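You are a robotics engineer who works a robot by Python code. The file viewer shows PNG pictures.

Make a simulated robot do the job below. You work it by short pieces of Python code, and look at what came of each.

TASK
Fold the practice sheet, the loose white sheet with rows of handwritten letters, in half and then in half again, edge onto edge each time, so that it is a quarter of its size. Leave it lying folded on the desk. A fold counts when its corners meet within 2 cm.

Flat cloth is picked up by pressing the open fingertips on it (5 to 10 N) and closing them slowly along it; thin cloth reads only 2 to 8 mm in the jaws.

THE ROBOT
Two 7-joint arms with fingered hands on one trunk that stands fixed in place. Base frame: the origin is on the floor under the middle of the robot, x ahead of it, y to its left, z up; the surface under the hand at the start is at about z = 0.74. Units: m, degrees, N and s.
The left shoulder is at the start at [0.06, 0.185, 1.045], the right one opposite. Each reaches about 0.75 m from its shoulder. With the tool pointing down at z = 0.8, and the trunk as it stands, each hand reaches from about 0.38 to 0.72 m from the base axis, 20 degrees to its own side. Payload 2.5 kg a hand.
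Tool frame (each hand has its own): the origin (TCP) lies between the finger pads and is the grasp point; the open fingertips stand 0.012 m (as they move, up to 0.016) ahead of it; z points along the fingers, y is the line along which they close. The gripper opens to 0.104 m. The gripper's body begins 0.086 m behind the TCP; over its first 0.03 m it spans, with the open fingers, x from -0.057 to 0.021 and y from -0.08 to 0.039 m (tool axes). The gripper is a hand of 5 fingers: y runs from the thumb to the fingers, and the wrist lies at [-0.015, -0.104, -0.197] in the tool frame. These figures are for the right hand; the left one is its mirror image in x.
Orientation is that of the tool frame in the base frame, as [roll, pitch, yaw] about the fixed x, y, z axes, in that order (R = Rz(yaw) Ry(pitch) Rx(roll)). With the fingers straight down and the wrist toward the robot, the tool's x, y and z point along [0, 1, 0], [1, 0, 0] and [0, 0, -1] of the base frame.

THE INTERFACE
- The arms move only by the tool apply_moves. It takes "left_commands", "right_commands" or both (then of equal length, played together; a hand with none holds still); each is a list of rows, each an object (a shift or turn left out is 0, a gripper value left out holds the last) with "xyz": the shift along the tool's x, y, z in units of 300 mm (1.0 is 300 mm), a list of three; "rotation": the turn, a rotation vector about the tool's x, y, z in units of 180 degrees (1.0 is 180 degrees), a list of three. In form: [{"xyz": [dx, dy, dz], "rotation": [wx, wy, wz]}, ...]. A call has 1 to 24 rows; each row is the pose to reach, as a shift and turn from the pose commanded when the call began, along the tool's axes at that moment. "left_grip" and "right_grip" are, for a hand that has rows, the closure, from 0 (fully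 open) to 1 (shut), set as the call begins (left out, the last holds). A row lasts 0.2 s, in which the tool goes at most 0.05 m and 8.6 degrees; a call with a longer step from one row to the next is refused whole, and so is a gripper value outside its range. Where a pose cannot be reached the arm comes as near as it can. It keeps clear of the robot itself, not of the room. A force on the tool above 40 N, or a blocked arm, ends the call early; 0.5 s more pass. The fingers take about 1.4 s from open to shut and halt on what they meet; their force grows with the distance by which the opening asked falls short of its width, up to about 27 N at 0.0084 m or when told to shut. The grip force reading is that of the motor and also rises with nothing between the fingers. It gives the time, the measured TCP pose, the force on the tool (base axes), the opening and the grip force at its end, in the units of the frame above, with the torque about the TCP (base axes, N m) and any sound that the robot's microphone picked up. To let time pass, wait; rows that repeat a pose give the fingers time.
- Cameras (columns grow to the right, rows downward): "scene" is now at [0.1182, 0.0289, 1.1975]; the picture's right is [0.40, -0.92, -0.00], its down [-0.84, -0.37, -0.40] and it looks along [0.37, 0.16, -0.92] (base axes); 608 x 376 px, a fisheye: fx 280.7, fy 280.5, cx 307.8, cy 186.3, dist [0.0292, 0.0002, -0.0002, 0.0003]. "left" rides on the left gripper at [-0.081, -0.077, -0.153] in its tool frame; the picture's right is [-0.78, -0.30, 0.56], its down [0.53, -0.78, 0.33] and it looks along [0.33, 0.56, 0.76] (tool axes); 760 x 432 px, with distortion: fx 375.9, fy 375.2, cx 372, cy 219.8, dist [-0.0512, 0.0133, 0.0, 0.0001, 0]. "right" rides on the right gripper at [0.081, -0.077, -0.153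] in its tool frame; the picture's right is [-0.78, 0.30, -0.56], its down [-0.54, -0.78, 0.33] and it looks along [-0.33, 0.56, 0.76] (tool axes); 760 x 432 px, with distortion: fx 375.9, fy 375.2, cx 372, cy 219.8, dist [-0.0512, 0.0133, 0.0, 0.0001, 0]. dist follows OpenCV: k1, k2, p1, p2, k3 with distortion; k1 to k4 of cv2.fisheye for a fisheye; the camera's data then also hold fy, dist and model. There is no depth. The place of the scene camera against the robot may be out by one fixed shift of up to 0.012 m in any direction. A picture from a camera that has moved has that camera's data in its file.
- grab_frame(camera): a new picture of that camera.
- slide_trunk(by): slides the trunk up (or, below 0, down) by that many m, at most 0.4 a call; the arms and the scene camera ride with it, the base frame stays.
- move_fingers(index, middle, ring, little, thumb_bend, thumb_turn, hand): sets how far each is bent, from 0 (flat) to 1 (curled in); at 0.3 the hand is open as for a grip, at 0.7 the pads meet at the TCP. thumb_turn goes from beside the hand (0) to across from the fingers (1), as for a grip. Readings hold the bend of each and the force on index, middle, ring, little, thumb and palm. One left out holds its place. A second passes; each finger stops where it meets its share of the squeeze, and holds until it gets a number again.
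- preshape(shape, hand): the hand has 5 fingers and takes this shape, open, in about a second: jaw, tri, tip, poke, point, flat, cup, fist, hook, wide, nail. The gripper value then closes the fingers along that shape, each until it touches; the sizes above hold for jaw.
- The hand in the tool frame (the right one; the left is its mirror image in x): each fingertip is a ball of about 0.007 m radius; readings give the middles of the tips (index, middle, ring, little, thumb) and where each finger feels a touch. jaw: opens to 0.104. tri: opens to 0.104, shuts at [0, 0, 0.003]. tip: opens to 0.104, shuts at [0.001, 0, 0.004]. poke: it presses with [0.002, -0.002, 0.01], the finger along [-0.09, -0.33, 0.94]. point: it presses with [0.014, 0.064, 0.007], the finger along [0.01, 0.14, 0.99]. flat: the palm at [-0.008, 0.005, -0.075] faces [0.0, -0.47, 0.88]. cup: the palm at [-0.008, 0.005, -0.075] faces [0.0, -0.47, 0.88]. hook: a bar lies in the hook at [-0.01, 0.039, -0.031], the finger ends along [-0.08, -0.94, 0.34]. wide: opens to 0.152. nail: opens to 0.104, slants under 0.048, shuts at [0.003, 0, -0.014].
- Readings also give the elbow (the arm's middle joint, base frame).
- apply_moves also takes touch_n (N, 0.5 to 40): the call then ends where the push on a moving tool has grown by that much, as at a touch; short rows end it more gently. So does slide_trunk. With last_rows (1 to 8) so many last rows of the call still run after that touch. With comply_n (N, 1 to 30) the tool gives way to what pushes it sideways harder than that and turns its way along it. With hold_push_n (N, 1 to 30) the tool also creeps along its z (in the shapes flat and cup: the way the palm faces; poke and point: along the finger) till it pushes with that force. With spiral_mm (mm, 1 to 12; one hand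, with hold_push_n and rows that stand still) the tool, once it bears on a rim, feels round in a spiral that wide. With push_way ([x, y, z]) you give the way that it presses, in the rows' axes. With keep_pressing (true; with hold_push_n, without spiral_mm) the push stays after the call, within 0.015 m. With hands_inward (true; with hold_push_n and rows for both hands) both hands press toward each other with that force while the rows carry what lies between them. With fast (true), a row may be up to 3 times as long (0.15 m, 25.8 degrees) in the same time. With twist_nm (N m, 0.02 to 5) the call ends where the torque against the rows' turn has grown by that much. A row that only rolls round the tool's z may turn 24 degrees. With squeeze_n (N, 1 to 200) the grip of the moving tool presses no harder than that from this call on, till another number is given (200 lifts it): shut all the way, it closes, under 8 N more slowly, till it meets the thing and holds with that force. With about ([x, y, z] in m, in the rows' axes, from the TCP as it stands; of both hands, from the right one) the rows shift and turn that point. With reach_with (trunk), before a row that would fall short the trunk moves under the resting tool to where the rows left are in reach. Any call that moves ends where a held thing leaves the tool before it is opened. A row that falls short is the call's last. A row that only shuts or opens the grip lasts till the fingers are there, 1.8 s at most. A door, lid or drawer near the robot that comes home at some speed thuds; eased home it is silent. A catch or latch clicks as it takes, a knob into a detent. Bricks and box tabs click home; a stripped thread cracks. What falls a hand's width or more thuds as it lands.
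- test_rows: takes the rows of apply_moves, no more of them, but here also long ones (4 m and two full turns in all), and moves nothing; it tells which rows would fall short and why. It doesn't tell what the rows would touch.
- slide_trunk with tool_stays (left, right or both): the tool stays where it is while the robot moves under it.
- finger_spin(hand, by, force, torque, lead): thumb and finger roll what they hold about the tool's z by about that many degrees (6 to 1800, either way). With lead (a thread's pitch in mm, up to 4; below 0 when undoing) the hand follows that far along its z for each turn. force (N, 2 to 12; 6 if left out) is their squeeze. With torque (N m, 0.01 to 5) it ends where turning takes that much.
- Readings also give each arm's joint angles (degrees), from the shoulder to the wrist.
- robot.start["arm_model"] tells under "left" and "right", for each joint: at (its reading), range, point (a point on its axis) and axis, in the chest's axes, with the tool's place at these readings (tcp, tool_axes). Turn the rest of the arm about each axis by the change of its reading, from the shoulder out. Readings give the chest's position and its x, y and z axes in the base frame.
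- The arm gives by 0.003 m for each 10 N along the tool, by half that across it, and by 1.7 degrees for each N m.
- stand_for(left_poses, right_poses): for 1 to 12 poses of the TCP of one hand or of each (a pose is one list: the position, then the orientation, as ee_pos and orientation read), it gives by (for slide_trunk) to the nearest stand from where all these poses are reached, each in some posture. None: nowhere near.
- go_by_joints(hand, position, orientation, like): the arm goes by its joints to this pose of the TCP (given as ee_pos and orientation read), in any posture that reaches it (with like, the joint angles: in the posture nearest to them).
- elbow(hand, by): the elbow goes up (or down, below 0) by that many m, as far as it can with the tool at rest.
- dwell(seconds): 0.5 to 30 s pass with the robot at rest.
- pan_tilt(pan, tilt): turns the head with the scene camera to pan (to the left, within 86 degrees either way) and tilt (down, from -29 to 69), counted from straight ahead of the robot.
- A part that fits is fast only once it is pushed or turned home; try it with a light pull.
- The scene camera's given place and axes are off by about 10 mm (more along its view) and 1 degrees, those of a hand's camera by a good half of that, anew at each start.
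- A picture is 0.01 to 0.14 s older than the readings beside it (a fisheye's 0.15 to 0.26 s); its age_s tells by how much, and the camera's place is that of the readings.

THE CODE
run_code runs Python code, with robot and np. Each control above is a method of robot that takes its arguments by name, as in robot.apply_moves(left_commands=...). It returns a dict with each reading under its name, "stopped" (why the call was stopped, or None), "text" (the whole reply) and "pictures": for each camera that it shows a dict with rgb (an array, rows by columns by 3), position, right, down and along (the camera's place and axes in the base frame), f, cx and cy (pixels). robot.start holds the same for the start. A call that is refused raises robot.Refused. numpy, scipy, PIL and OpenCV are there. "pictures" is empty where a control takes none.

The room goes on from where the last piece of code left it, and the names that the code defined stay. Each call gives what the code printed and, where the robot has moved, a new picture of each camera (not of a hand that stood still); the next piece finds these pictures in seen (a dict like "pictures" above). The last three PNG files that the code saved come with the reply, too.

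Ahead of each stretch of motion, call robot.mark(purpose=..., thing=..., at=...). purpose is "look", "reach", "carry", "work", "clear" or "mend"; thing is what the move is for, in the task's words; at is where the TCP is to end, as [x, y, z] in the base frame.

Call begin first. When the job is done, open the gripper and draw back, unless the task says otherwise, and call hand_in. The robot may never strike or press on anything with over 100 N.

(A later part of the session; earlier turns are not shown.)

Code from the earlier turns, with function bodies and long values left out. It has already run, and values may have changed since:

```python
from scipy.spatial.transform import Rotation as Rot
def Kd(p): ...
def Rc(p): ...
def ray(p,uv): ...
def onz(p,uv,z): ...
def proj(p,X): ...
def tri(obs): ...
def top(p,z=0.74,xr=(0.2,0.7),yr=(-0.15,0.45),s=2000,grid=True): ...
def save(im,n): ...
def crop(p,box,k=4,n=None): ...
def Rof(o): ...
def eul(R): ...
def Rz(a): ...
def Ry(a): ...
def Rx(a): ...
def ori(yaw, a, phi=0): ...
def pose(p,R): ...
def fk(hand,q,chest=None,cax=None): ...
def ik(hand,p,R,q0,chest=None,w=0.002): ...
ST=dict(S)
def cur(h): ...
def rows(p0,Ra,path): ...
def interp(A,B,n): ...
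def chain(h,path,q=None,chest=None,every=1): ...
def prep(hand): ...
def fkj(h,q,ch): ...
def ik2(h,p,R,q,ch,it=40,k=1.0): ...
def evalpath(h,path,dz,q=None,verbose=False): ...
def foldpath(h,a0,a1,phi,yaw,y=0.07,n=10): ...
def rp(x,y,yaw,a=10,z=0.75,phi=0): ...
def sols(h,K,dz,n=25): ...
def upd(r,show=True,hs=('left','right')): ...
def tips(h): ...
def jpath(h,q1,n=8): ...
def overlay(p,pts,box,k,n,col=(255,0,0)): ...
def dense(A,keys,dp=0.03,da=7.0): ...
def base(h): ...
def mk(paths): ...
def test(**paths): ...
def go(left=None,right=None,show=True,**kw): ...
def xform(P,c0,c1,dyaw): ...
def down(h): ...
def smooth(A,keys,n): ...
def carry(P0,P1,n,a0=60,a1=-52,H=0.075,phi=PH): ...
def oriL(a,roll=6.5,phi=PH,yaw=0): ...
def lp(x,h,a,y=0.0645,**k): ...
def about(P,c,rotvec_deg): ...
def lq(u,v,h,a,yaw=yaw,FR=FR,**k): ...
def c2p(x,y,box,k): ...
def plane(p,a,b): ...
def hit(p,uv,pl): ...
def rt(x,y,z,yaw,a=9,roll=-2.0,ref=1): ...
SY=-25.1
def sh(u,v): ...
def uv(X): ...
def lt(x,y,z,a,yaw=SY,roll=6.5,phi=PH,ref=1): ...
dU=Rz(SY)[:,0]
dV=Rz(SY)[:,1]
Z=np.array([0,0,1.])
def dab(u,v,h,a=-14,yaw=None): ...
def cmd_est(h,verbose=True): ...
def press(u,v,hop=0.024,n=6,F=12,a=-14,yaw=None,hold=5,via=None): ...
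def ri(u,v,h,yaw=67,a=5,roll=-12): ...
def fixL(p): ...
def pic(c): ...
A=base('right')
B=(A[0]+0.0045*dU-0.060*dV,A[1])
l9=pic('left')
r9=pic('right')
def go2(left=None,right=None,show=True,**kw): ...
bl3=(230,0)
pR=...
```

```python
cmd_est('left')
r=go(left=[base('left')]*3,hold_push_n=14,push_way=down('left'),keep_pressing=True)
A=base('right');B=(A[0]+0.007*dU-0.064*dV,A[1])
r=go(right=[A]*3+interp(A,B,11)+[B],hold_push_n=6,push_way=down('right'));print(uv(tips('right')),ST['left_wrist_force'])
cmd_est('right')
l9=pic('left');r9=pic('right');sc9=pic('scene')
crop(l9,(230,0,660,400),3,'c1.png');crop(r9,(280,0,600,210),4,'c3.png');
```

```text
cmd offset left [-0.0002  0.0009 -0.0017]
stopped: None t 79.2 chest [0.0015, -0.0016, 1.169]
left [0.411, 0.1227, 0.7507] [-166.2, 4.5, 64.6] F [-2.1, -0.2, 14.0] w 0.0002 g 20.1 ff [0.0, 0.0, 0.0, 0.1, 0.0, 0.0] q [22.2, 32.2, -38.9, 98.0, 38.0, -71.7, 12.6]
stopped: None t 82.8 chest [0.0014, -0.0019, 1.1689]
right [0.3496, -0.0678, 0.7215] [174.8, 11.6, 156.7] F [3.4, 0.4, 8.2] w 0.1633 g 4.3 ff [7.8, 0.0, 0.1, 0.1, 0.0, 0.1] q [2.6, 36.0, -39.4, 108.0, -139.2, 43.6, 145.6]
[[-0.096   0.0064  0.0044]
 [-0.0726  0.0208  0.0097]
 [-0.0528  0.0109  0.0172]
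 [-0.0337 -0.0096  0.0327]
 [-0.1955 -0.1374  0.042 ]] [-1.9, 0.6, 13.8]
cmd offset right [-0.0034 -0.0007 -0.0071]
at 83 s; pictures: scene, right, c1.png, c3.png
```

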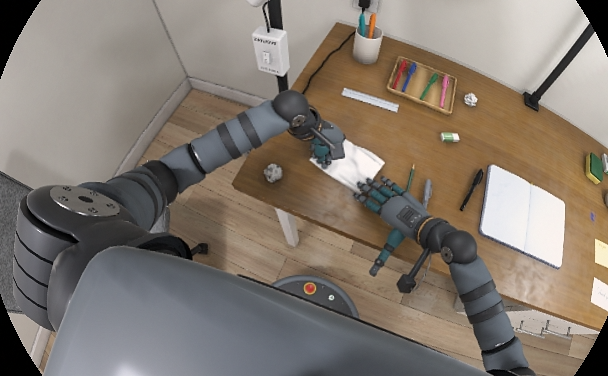

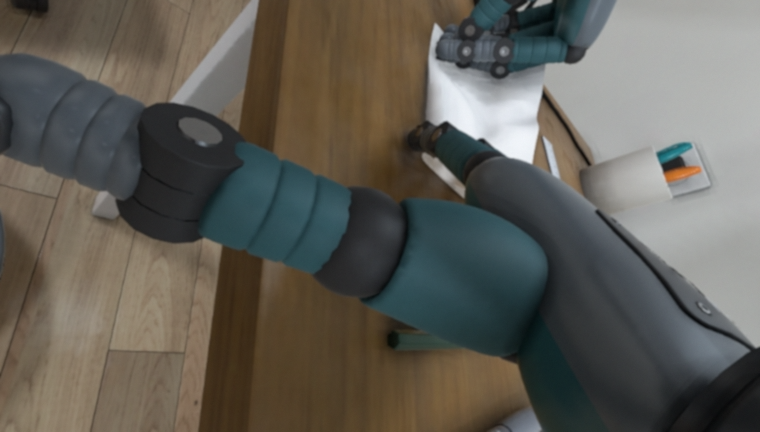

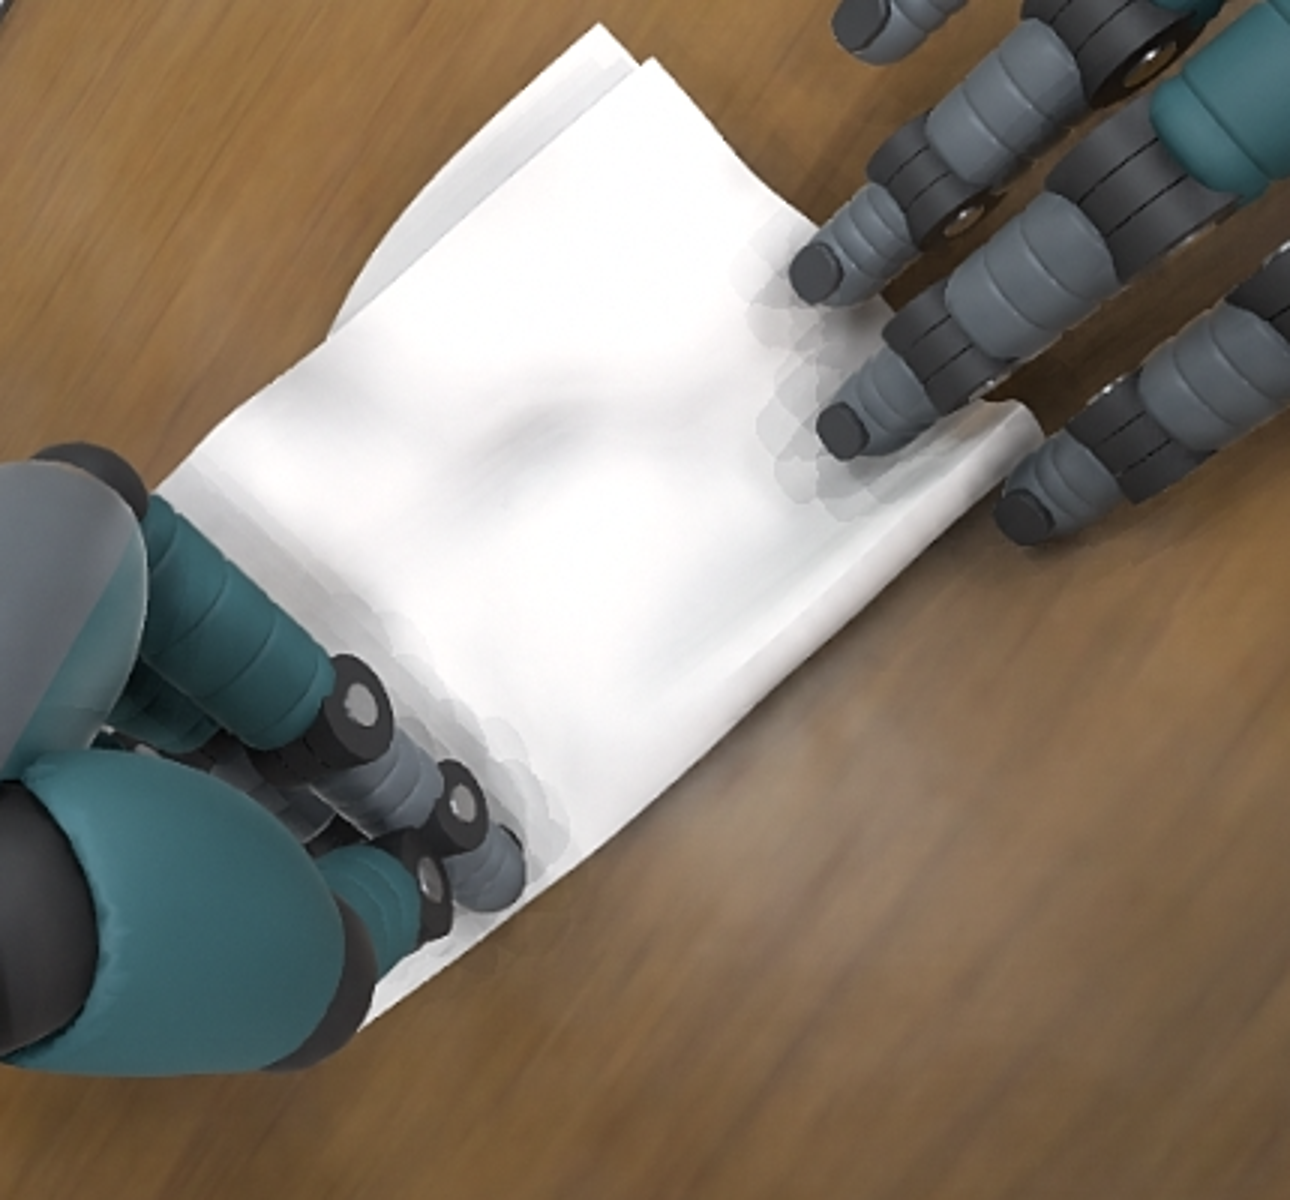

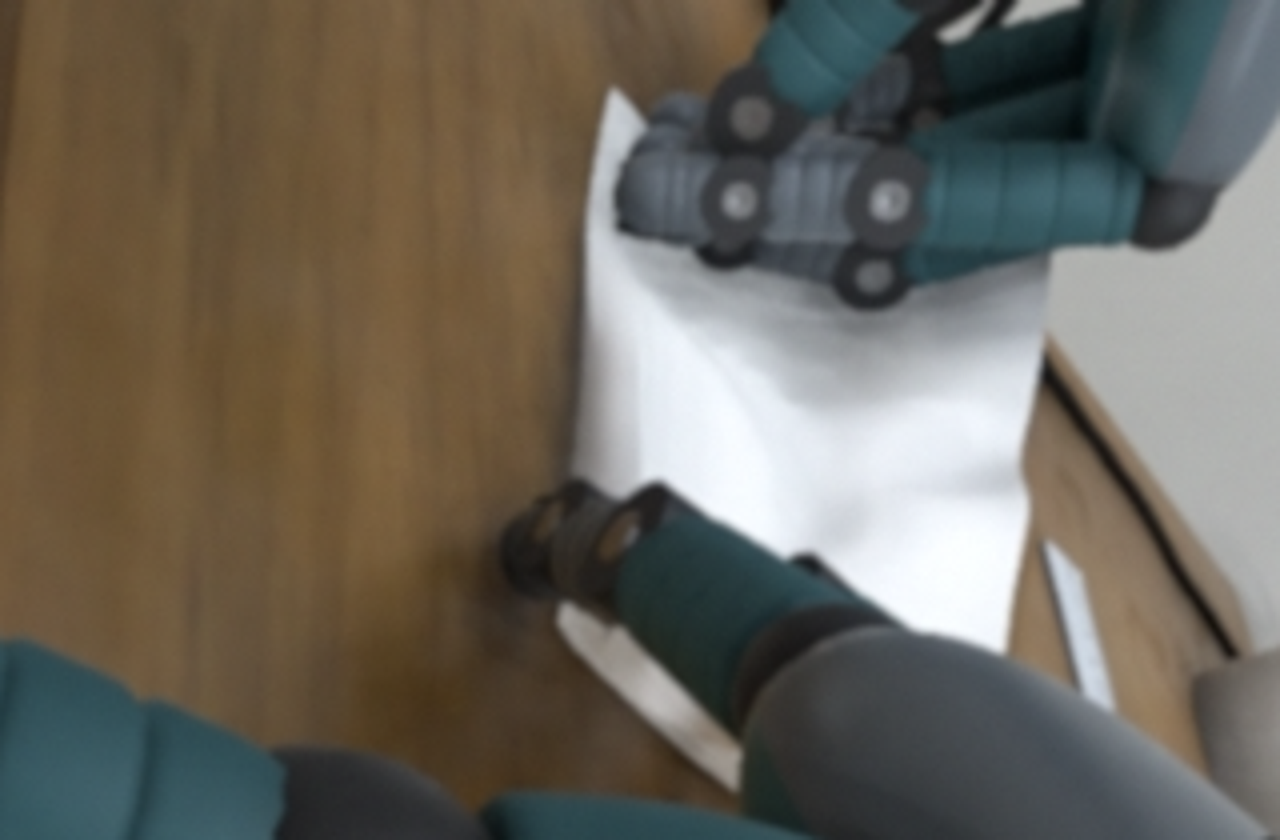

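```python
A=base('right')
pR=smooth(A,[(A[0]+0.016*Z-0.003*dU,A[1]),rt(0.372,-0.015,0.785,75,roll=-6),rt(0.375,-0.065,0.79,95)],10)
test(right=pR)
robot.mark(purpose='clear',thing='practice sheet',at=[float(v) for v in pR[-1][0]])
r=go2(right=pR);print(ST['left_wrist_force'])
l9=pic('left');r9=pic('right');sc9=pic('scene')
crop(l9,(230,0,660,400),3,'c1.png');crop(r9,(200,0,560,210),4,'c3.png');
```

```text
every row is in reach
right fingertips at the last pose, as now bent (base frame): [[0.355, -0.075, 0.795], [0.376, -0.063, 0.793], [0.398, -0.071, 0.795], [0.422, -0.091, 0.807], [0.271, -0.229, 0.84]]
stopped: None t 88.5 chest [0.002, -0.0019, 1.168]
right [0.3755, -0.1648, 0.76] [172.5, 1.3, -174.8] F [-0.6, -0.2, -0.2] w 0.1633 g 0.1 ff [0.0, 0.0, 0.1, 0.0, 0.1, 0.1] q [24.7, 45.2, -38.7, 83.2, -84.6, 71.8, 94.3]
[-1.7, -0.1, 14.3]
at 89 s; pictures: scene, right, c1.png, c3.png
```

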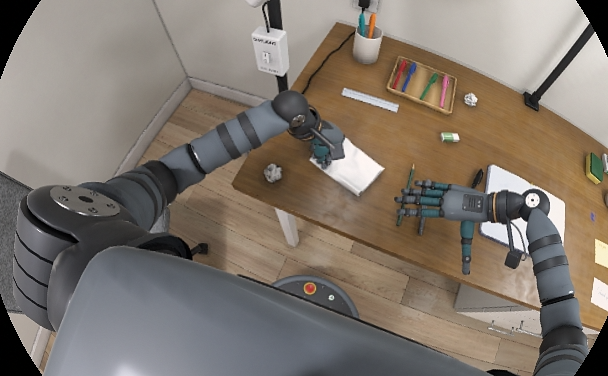

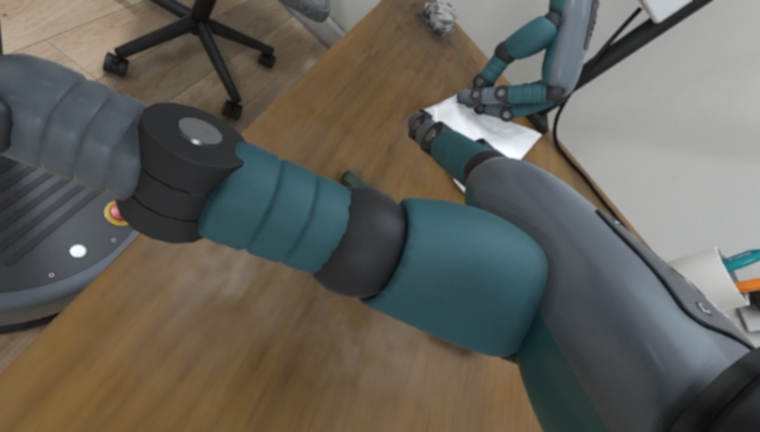

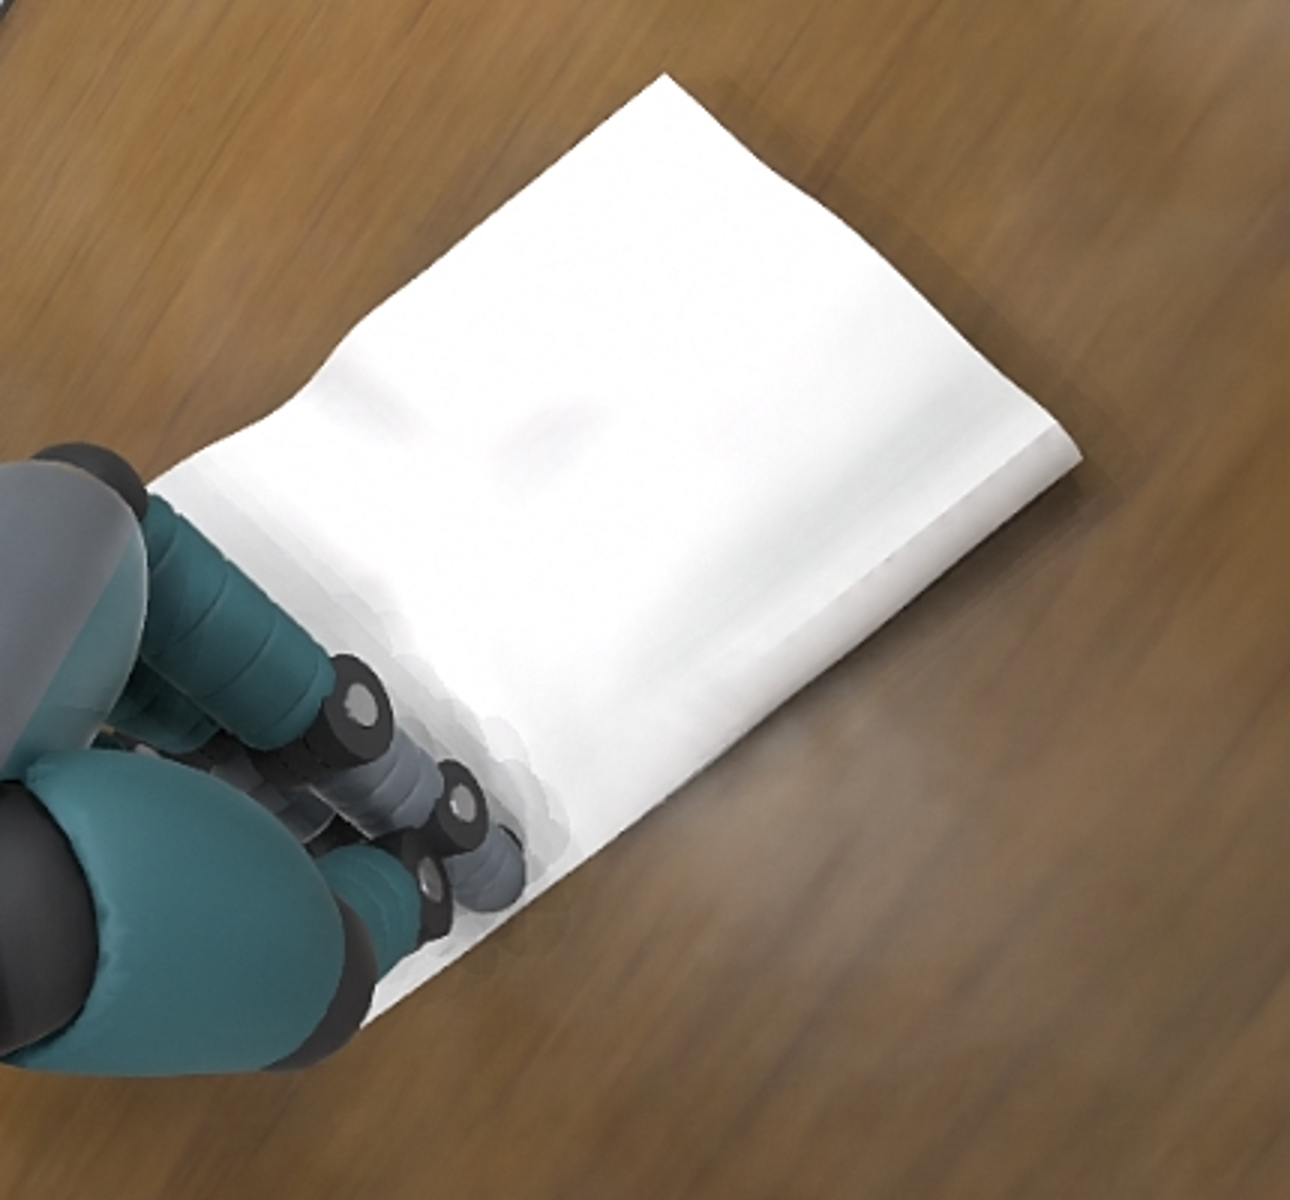

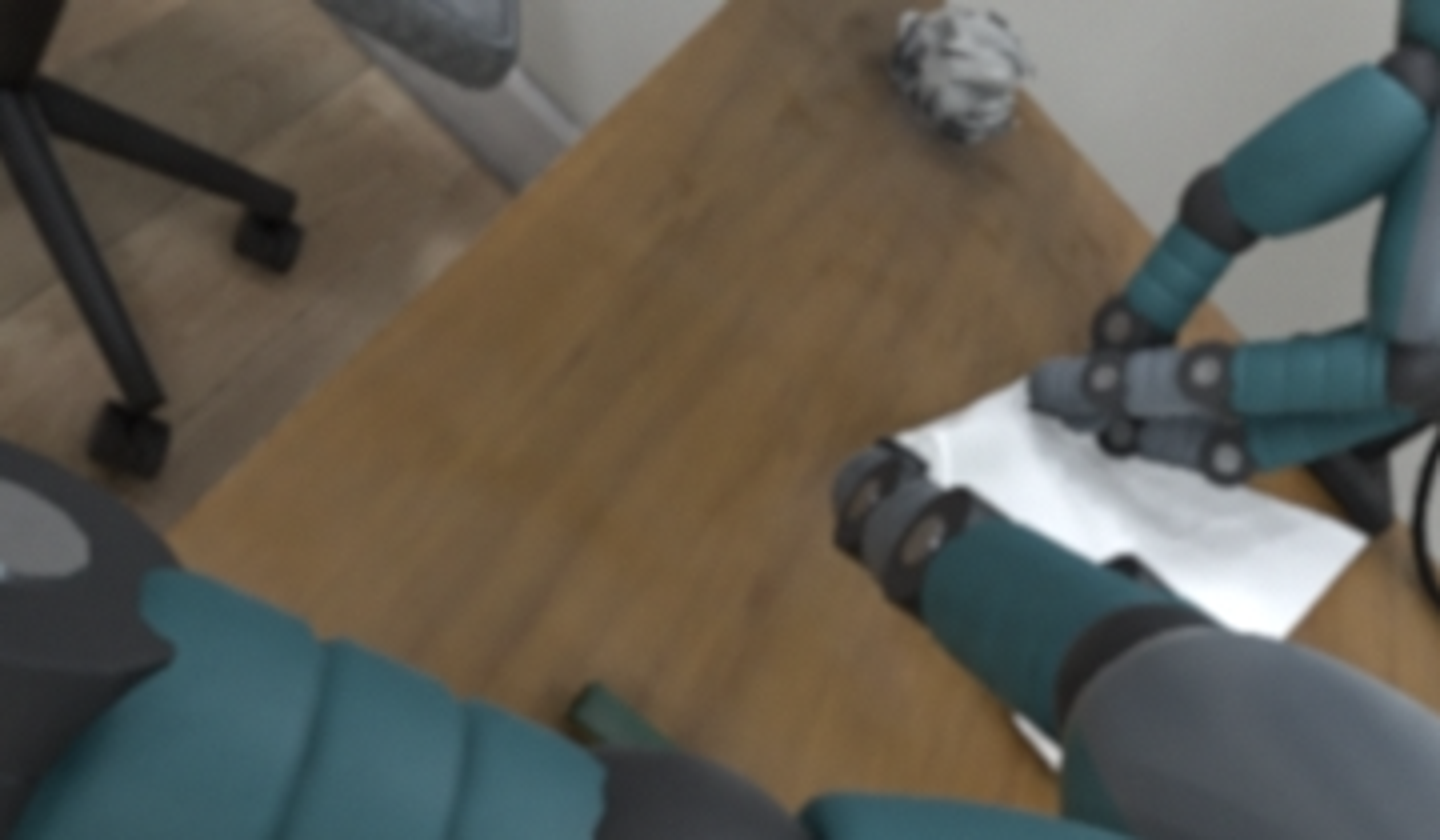

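```python
print(uv(onz(l9,[c2p(362,1028,bl3,3),c2p(620,835,bl3,3)],0.742)),uv(onz(l9,[c2p(800,690,bl3,3),c2p(950,568,bl3,3),c2p(1083,458,bl3,3)],0.747)))
print('ridge',uv(onz(l9,[c2p(780,642,bl3,3),c2p(1060,425,bl3,3)],0.758)))
cmd_est('left');TL=np.array(ST['left_fingertips'])
def press(u,v,hop=0.024,n=7,F=12,a=-14,yaw=None,hold=6,h0=0.014):
    A=base('left');T=dab(u,v,h0,a,yaw)
    up=(A[0]+np.array([0,0,0.74+hop-(A[0]+A[1]@TL[1])[2]]),A[1])
    k1=interp(up,dab(u,v,hop,a,yaw),8)
    go2(left=smooth(A,[k1[0],k1[6],T],n),show=False)
    r=go(left=[base('left')]*hold,hold_push_n=F,push_way=down('left'));print(uv(tips('left'))[:3])
    cmd_est('left');return r
robot.mark(purpose='work',thing='crease of the first fold',at=[float(v) for v in dab(-0.096,0.058,0.008)[0]])
r=press(-0.0965,0.058,hop=0.036,n=10,a=-22,yaw=SY+4,F=14)
l9=pic('left');r9=pic('right');sc9=pic('scene')
crop(l9,(230,100,560,432),4,'c1.png');crop(r9,(360,40,600,210),5,'c3.png');
```

```text
[[-0.1138  0.1423  0.002 ]
 [-0.1069  0.0858  0.002 ]] [[-0.1025  0.0496  0.007 ]
 [-0.0983  0.022   0.007 ]
 [-0.0945 -0.0015  0.007 ]]
ridge [[-0.0972  0.0481  0.018 ]
 [-0.0917  0.0012  0.018 ]]
cmd offset left [-0.0015 -0.0001 -0.0065]
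stopped: None t 94.7 chest [0.0025, -0.0003, 1.1682]
left [0.3885, 0.0567, 0.7505] [-158.3, 4.7, 67.2] F [0.3, 0.5, 15.0] w 0.0002 g 20.4 ff [0.0, 0.0, 0.0, 0.0, 0.0, 0.0] q [27.0, 21.2, -45.6, 95.1, 32.2, -83.2, 22.8]
[[-0.0957  0.0399  0.0094]
 [-0.0939  0.0576  0.008 ]
 [-0.0947  0.0748  0.0085]]
cmd offset left [-0.0021  0.0019 -0.0067]
at 95 s; pictures: scene, left, c1.png, c3.png
```

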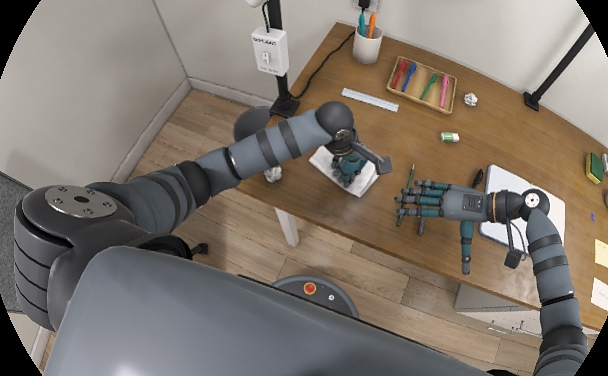

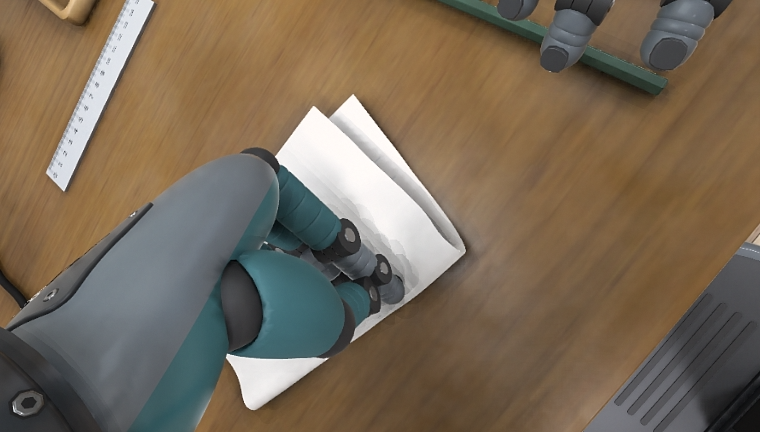

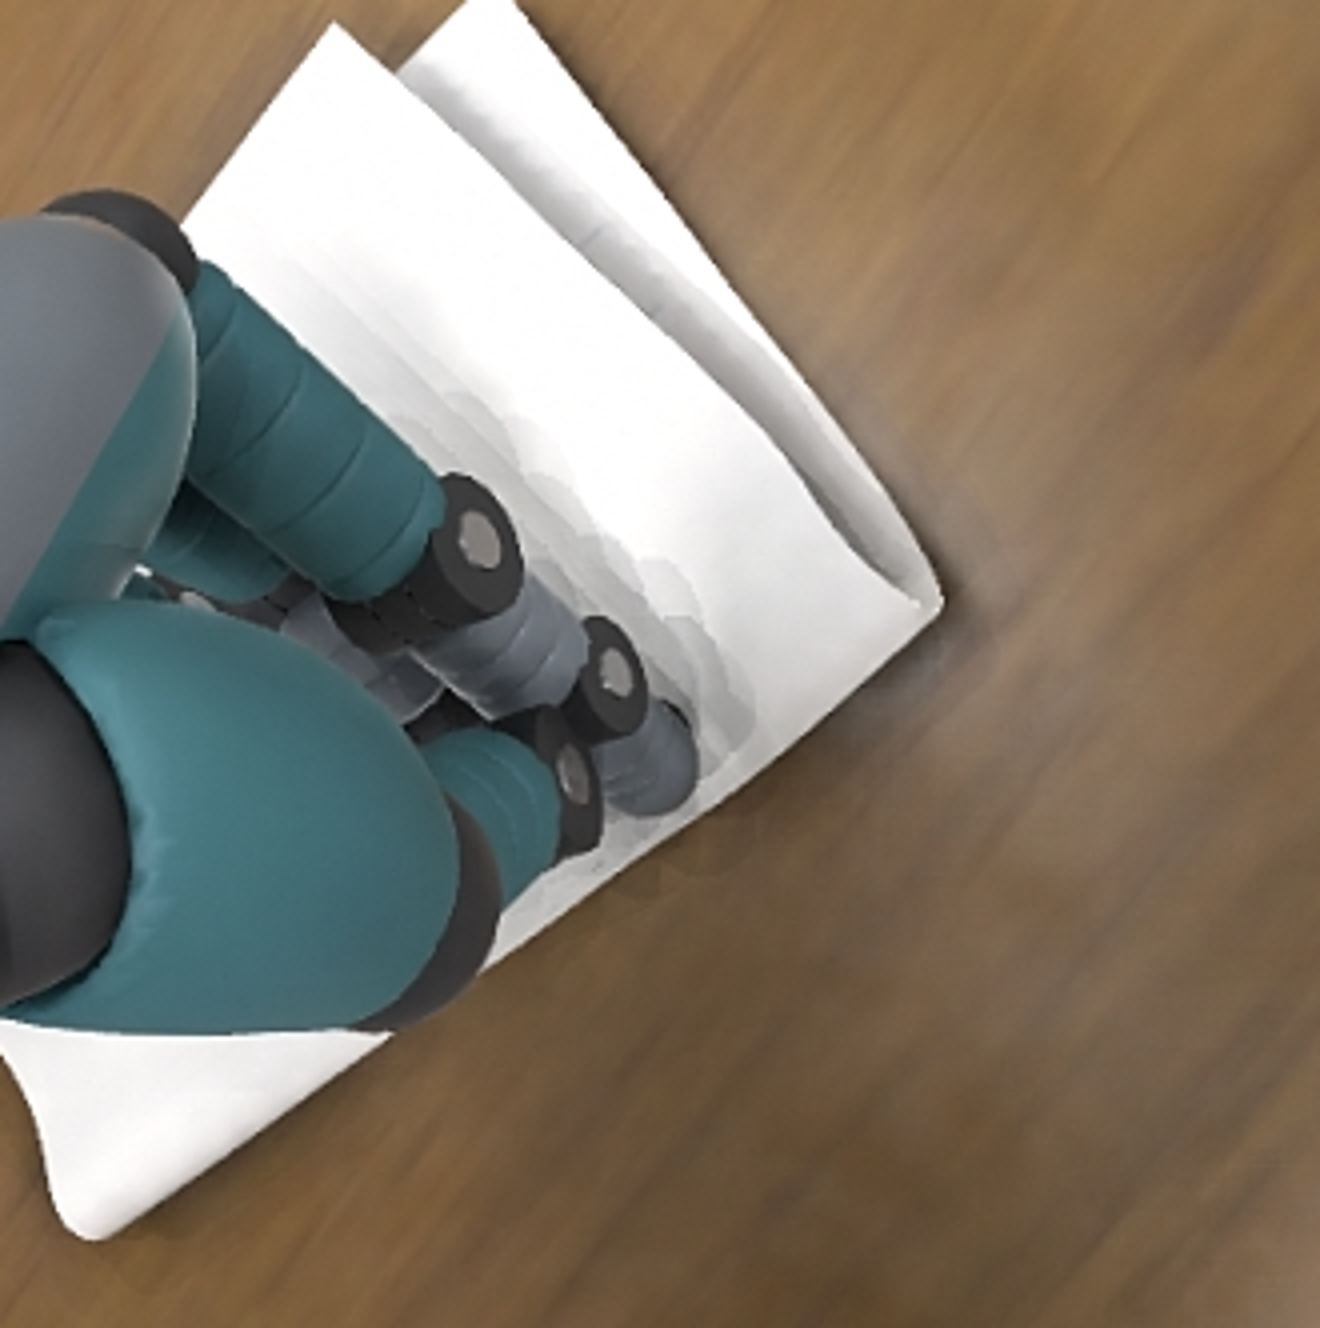

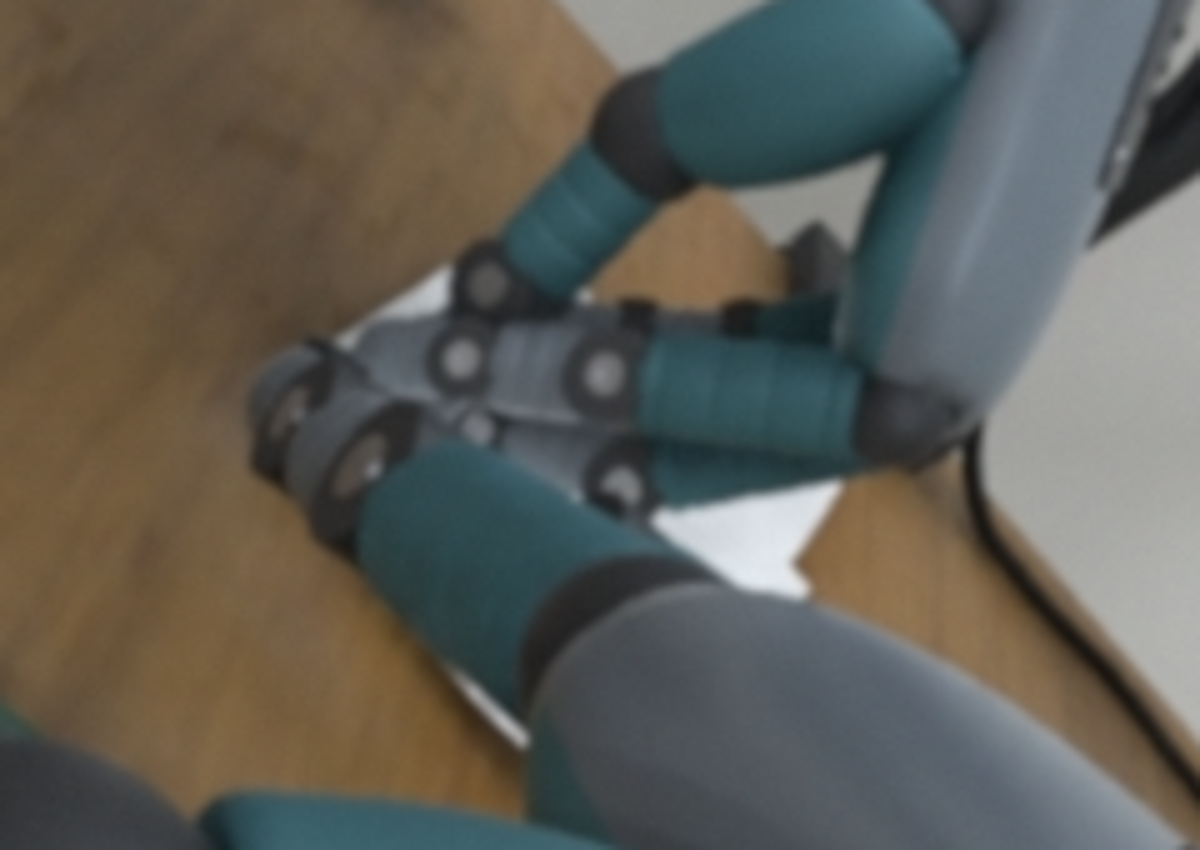

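```python
crop(sc9,(290,120,400,210),11,'c1.png')
print(uv(l9['position']))
for z in (0.741,0.755,0.77): print(z,uv(onz(l9,[(353.5,94),(313.5,105.5),(465.5,251),(252,410)],z))[:,:2].ravel())
print(uv(onz(l9,[(329,118),(348,97)],0.741)))
```

```text
[-0.1051 -0.021   0.1852]
0.741 [ 0.0084  0.0097  0.0176  0.0332 -0.0957 -0.0012 -0.1193  0.1512]
0.755 [-0.0002  0.0074  0.0082  0.0291 -0.0964 -0.0027 -0.1182  0.1381]
0.77 [-0.0094  0.0049 -0.0018  0.0247 -0.0971 -0.0043 -0.117   0.1241]
[[0.0051 0.0285 0.001 ]
 [0.0089 0.0132 0.001 ]]
at 95 s; pictures: c1.png
```

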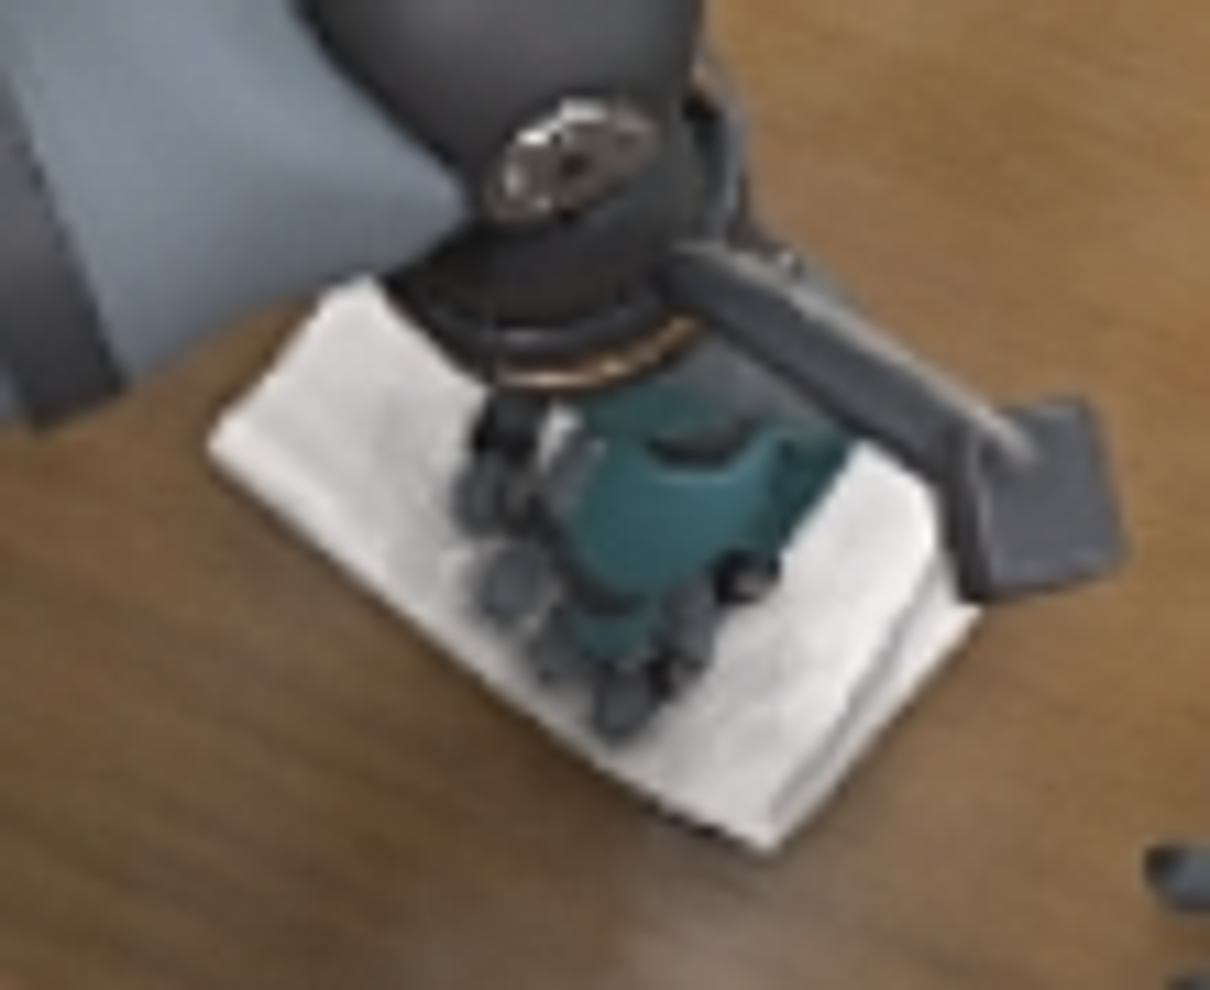

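```python
p,R=cur('left');br=(360,40)
for n,a,b in(('DIP',c2p(617,672,(230,100),4),c2p(460,358,br,5)),('PIP',c2p(480,540,(230,100),4),c2p(603,372,br,5))):
    X,res=tri([(l9,a),(r9,b)]);print(n,uv(X),(X-p)@R,res)
print(ST['left_fingertips'],ST['left_bend'],uv(tips('left')))
```

```text
DIP [-0.086   0.0337  0.018 ] [-0.014   0.0034 -0.0082] [array([0.8, 0.8]), array([0.4, 0.4])]
PIP [-0.0687  0.0343  0.0377] [-0.0157  0.0122 -0.0328] [array([0.8, 0.9]), array([0.5, 0.3])]
[[-0.0068, -0.0024, 0.0027], [0.0109, -0.0001, 0.0018], [0.028, -0.0009, 0.0], [0.0432, 0.002, -0.0123], [0.0011, 0.005, -0.0012]] [0.71, 0.72, 0.72, 0.72, 0.74, 1.0] [[-0.0957  0.0399  0.0094]
 [-0.0939  0.0576  0.008 ]
 [-0.0947  0.0748  0.0085]
 [-0.0881  0.091   0.0176]
 [-0.0877  0.0481  0.0097]]
at 95 s; pictures: none, as the robot has not moved
```

```python
a=crop(l9,(215,340,335,425),8);b=crop(l9,(390,190,490,275),8)
im=np.hstack([a,b]).astype(float);save(np.clip((im-120)*255/135,0,255).astype(np.uint8),'c1.png')
```

```text
at 95 s; pictures: c1.png
```

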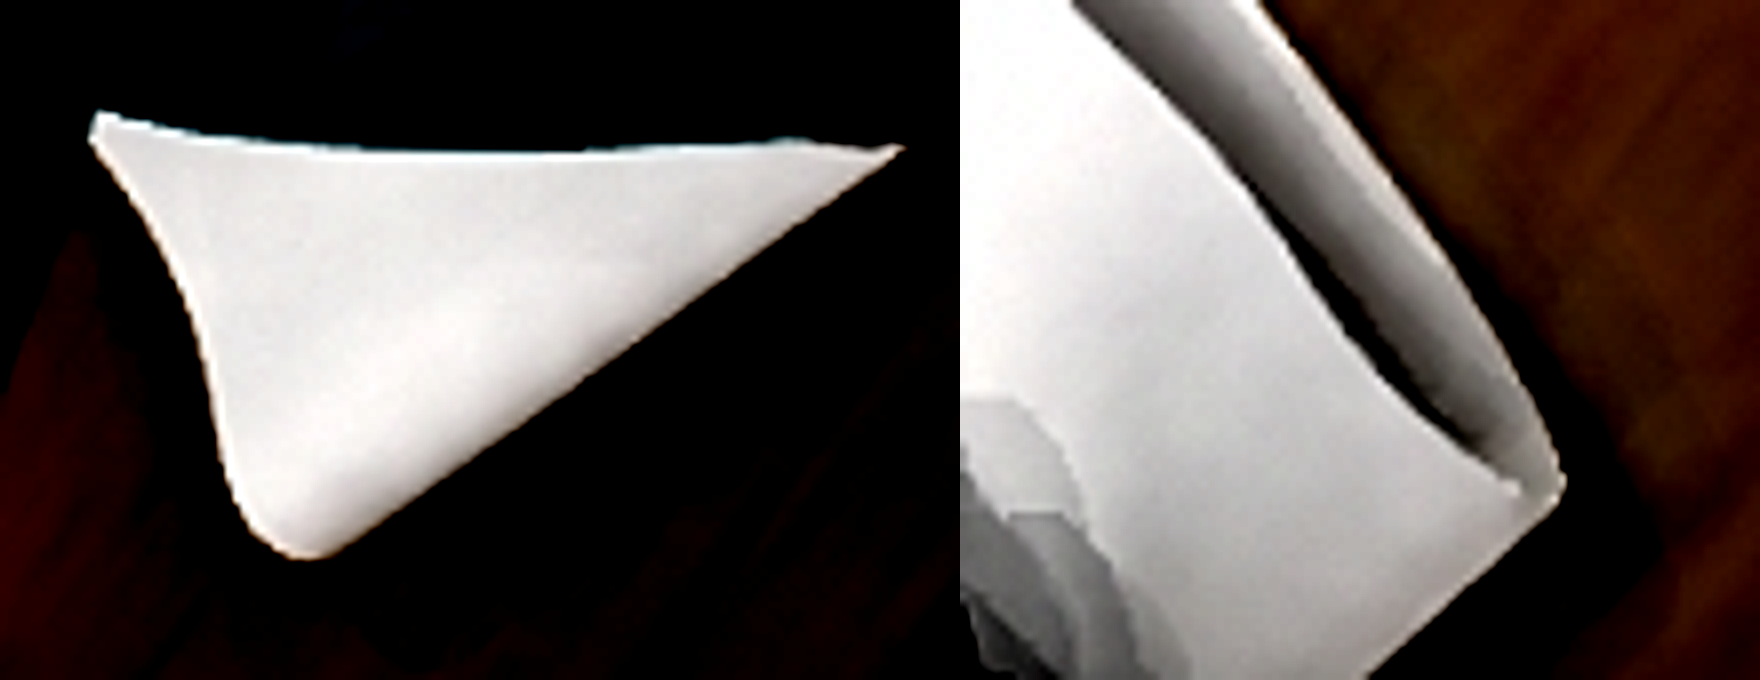

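```python
pL=smooth(base('left'),[dab(-0.095,0.056,0.02,-22,SY+4),dab(-0.098,0.045,0.033,-19,SY+4)],6)
r=go2(left=pL);print(uv(tips('left'))[:3])
l9=pic('left');r9=pic('right');sc9=pic('scene')
crop(l9,(200,70,560,432),3,'c1.png');crop(r9,(360,40,600,210),5,'c3.png');crop(sc9,(290,120,400,210),11,'c2.png');
```

```text
stopped: None t 99.0 chest [0.0033, -0.0009, 1.1679]
left [0.3808, 0.0466, 0.7759] [-160.1, 4.9, 67.8] F [0.3, 0.7, -0.1] w 0.0002 g 19.7 ff [0.0, 0.1, 0.1, 0.0, 0.1, 0.0] q [26.6, 21.4, -45.2, 102.6, 31.2, -87.6, 26.7]
[[-0.0965  0.0273  0.0338]
 [-0.0944  0.046   0.0304]
 [-0.0957  0.0626  0.0329]]
at 99 s; pictures: scene, left, c1.png, c3.png, c2.png
```

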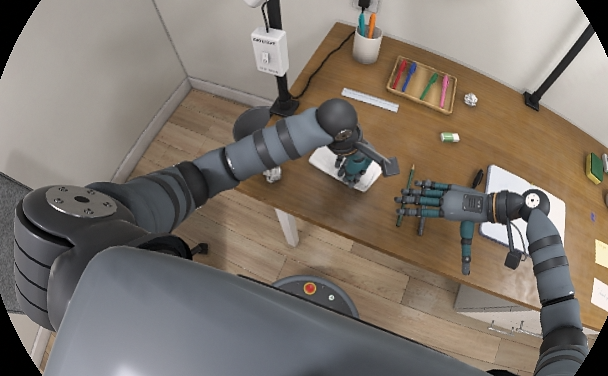

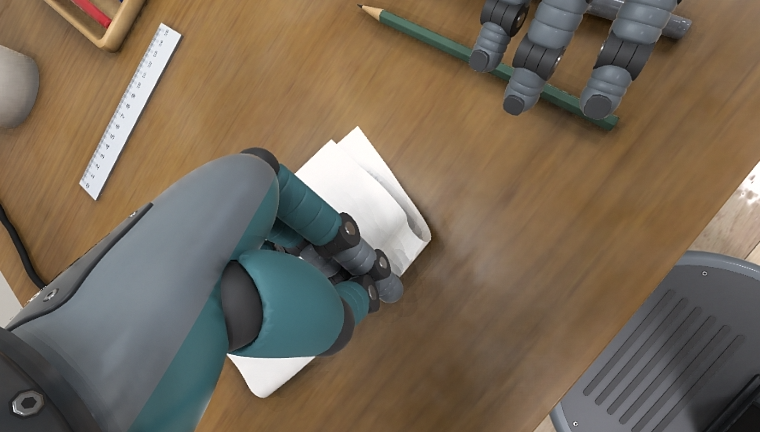

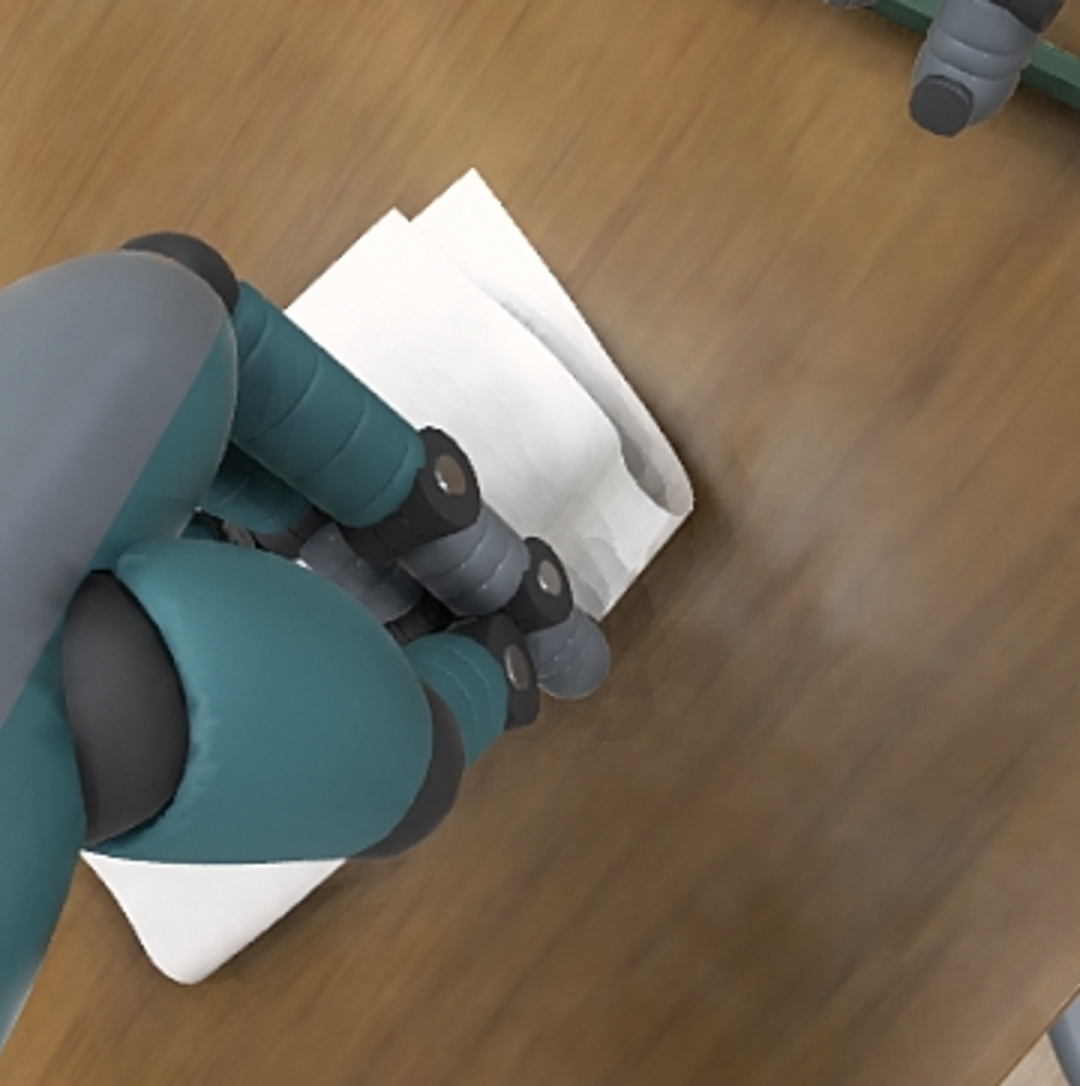

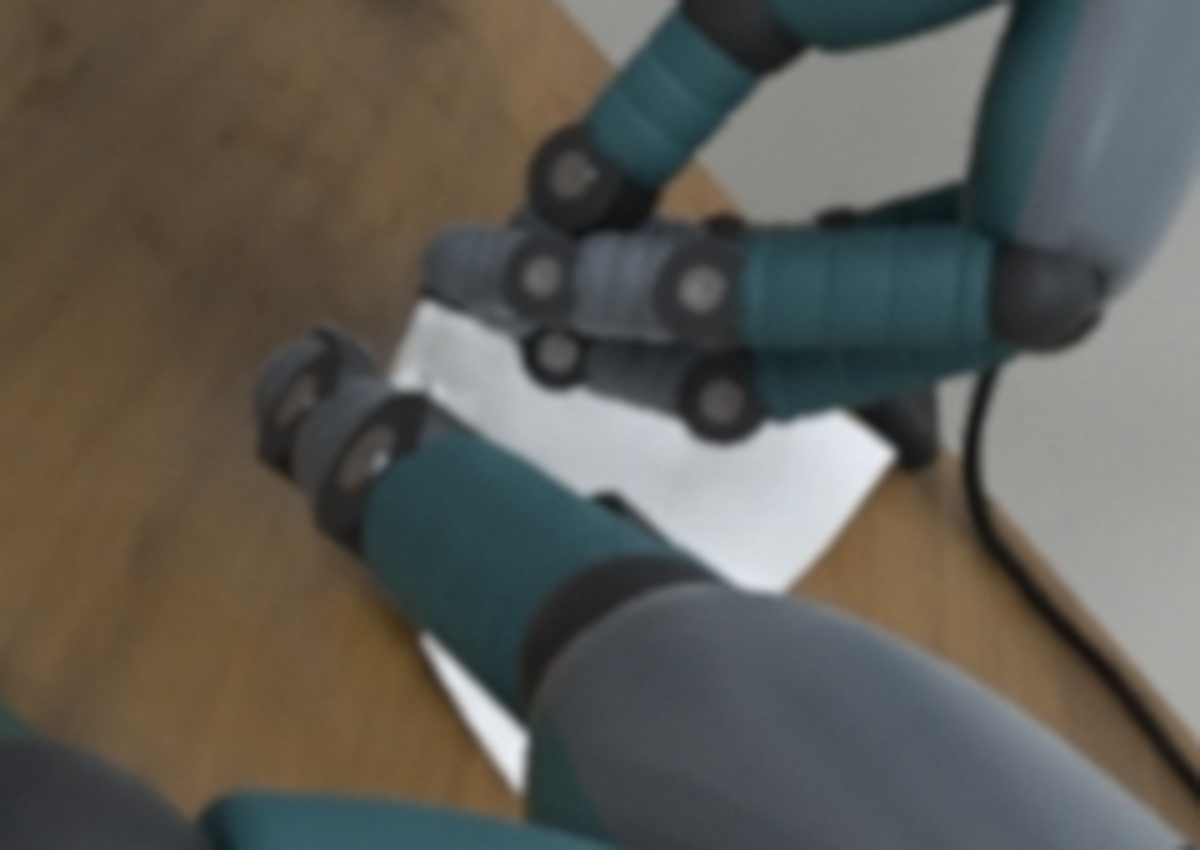

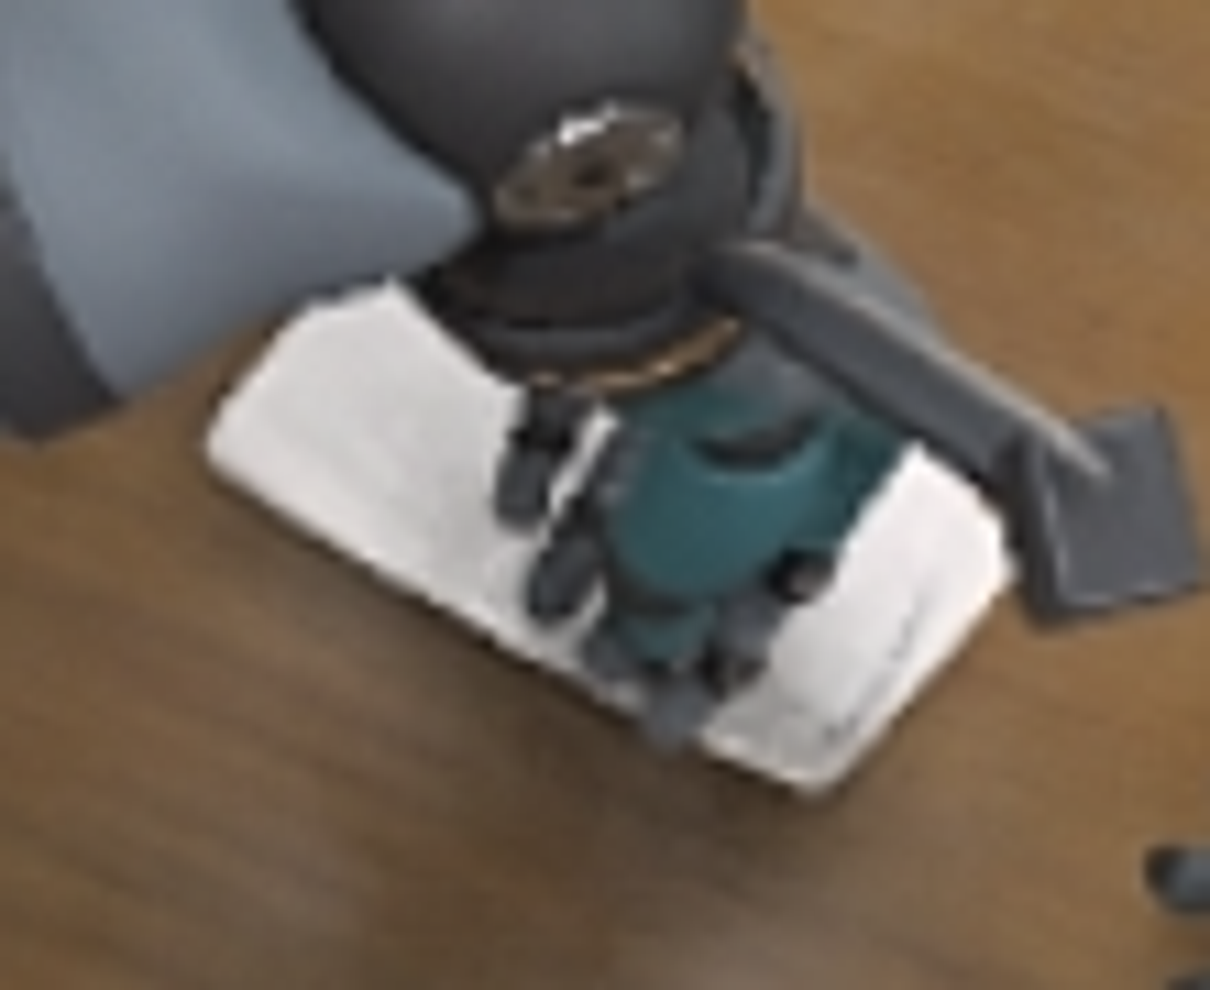

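```python
b4=(200,70)
def cp(x,y): return c2p(x,y,b4,3)
print('bot corner, far edge pt, right edge pts',uv(onz(l9,[cp(472,168),cp(410,222),cp(570,300),cp(670,440)],0.741)))
print('top corner, far edge, right edge',uv(onz(l9,[cp(394,208),cp(285,312),cp(500,305),cp(620,445)],0.744)))
print('apex',uv(onz(l9,[cp(694,505),cp(600,620),cp(345,860),cp(200,982)],0.747)))
print('topL',uv(tri([(r9,c2p(897,452,(360,40),5)),(sc9,c2p(490,140,(290,120),11))])[0]),uv(onz(r9,[c2p(897,452,(360,40),5)],0.745)),uv(onz(r9,[c2p(897,452,(360,40),5)],0.755)))
save(top(l9,0.743,(0.3,0.54),(-0.06,0.2),4000),'t1.png');save(top(sc9,0.743,(0.3,0.54),(-0.06,0.2),4000),'t2.png')
```

```text
bot corner, far edge pt, right edge pts [[ 0.0076  0.0116  0.001 ]
 [ 0.0052  0.0292  0.001 ]
 [-0.0295  0.0062  0.001 ]
 [-0.0649  0.0016  0.001 ]]
top corner, far edge, right edge [[ 0.0085  0.0301  0.004 ]
 [ 0.0025  0.0632  0.004 ]
 [-0.0236  0.0189  0.004 ]
 [-0.0615  0.0101  0.004 ]]
apex [[-0.0792  0.0023  0.007 ]
 [-0.0898  0.0284  0.007 ]
 [-0.1088  0.0991  0.007 ]
 [-0.1185  0.1434  0.007 ]]
topL [-0.0296  0.148   0.0386] [[-0.0253  0.275   0.005 ]] [[-0.0259  0.2388  0.015 ]]
at 99 s; pictures: t1.png, t2.png
```

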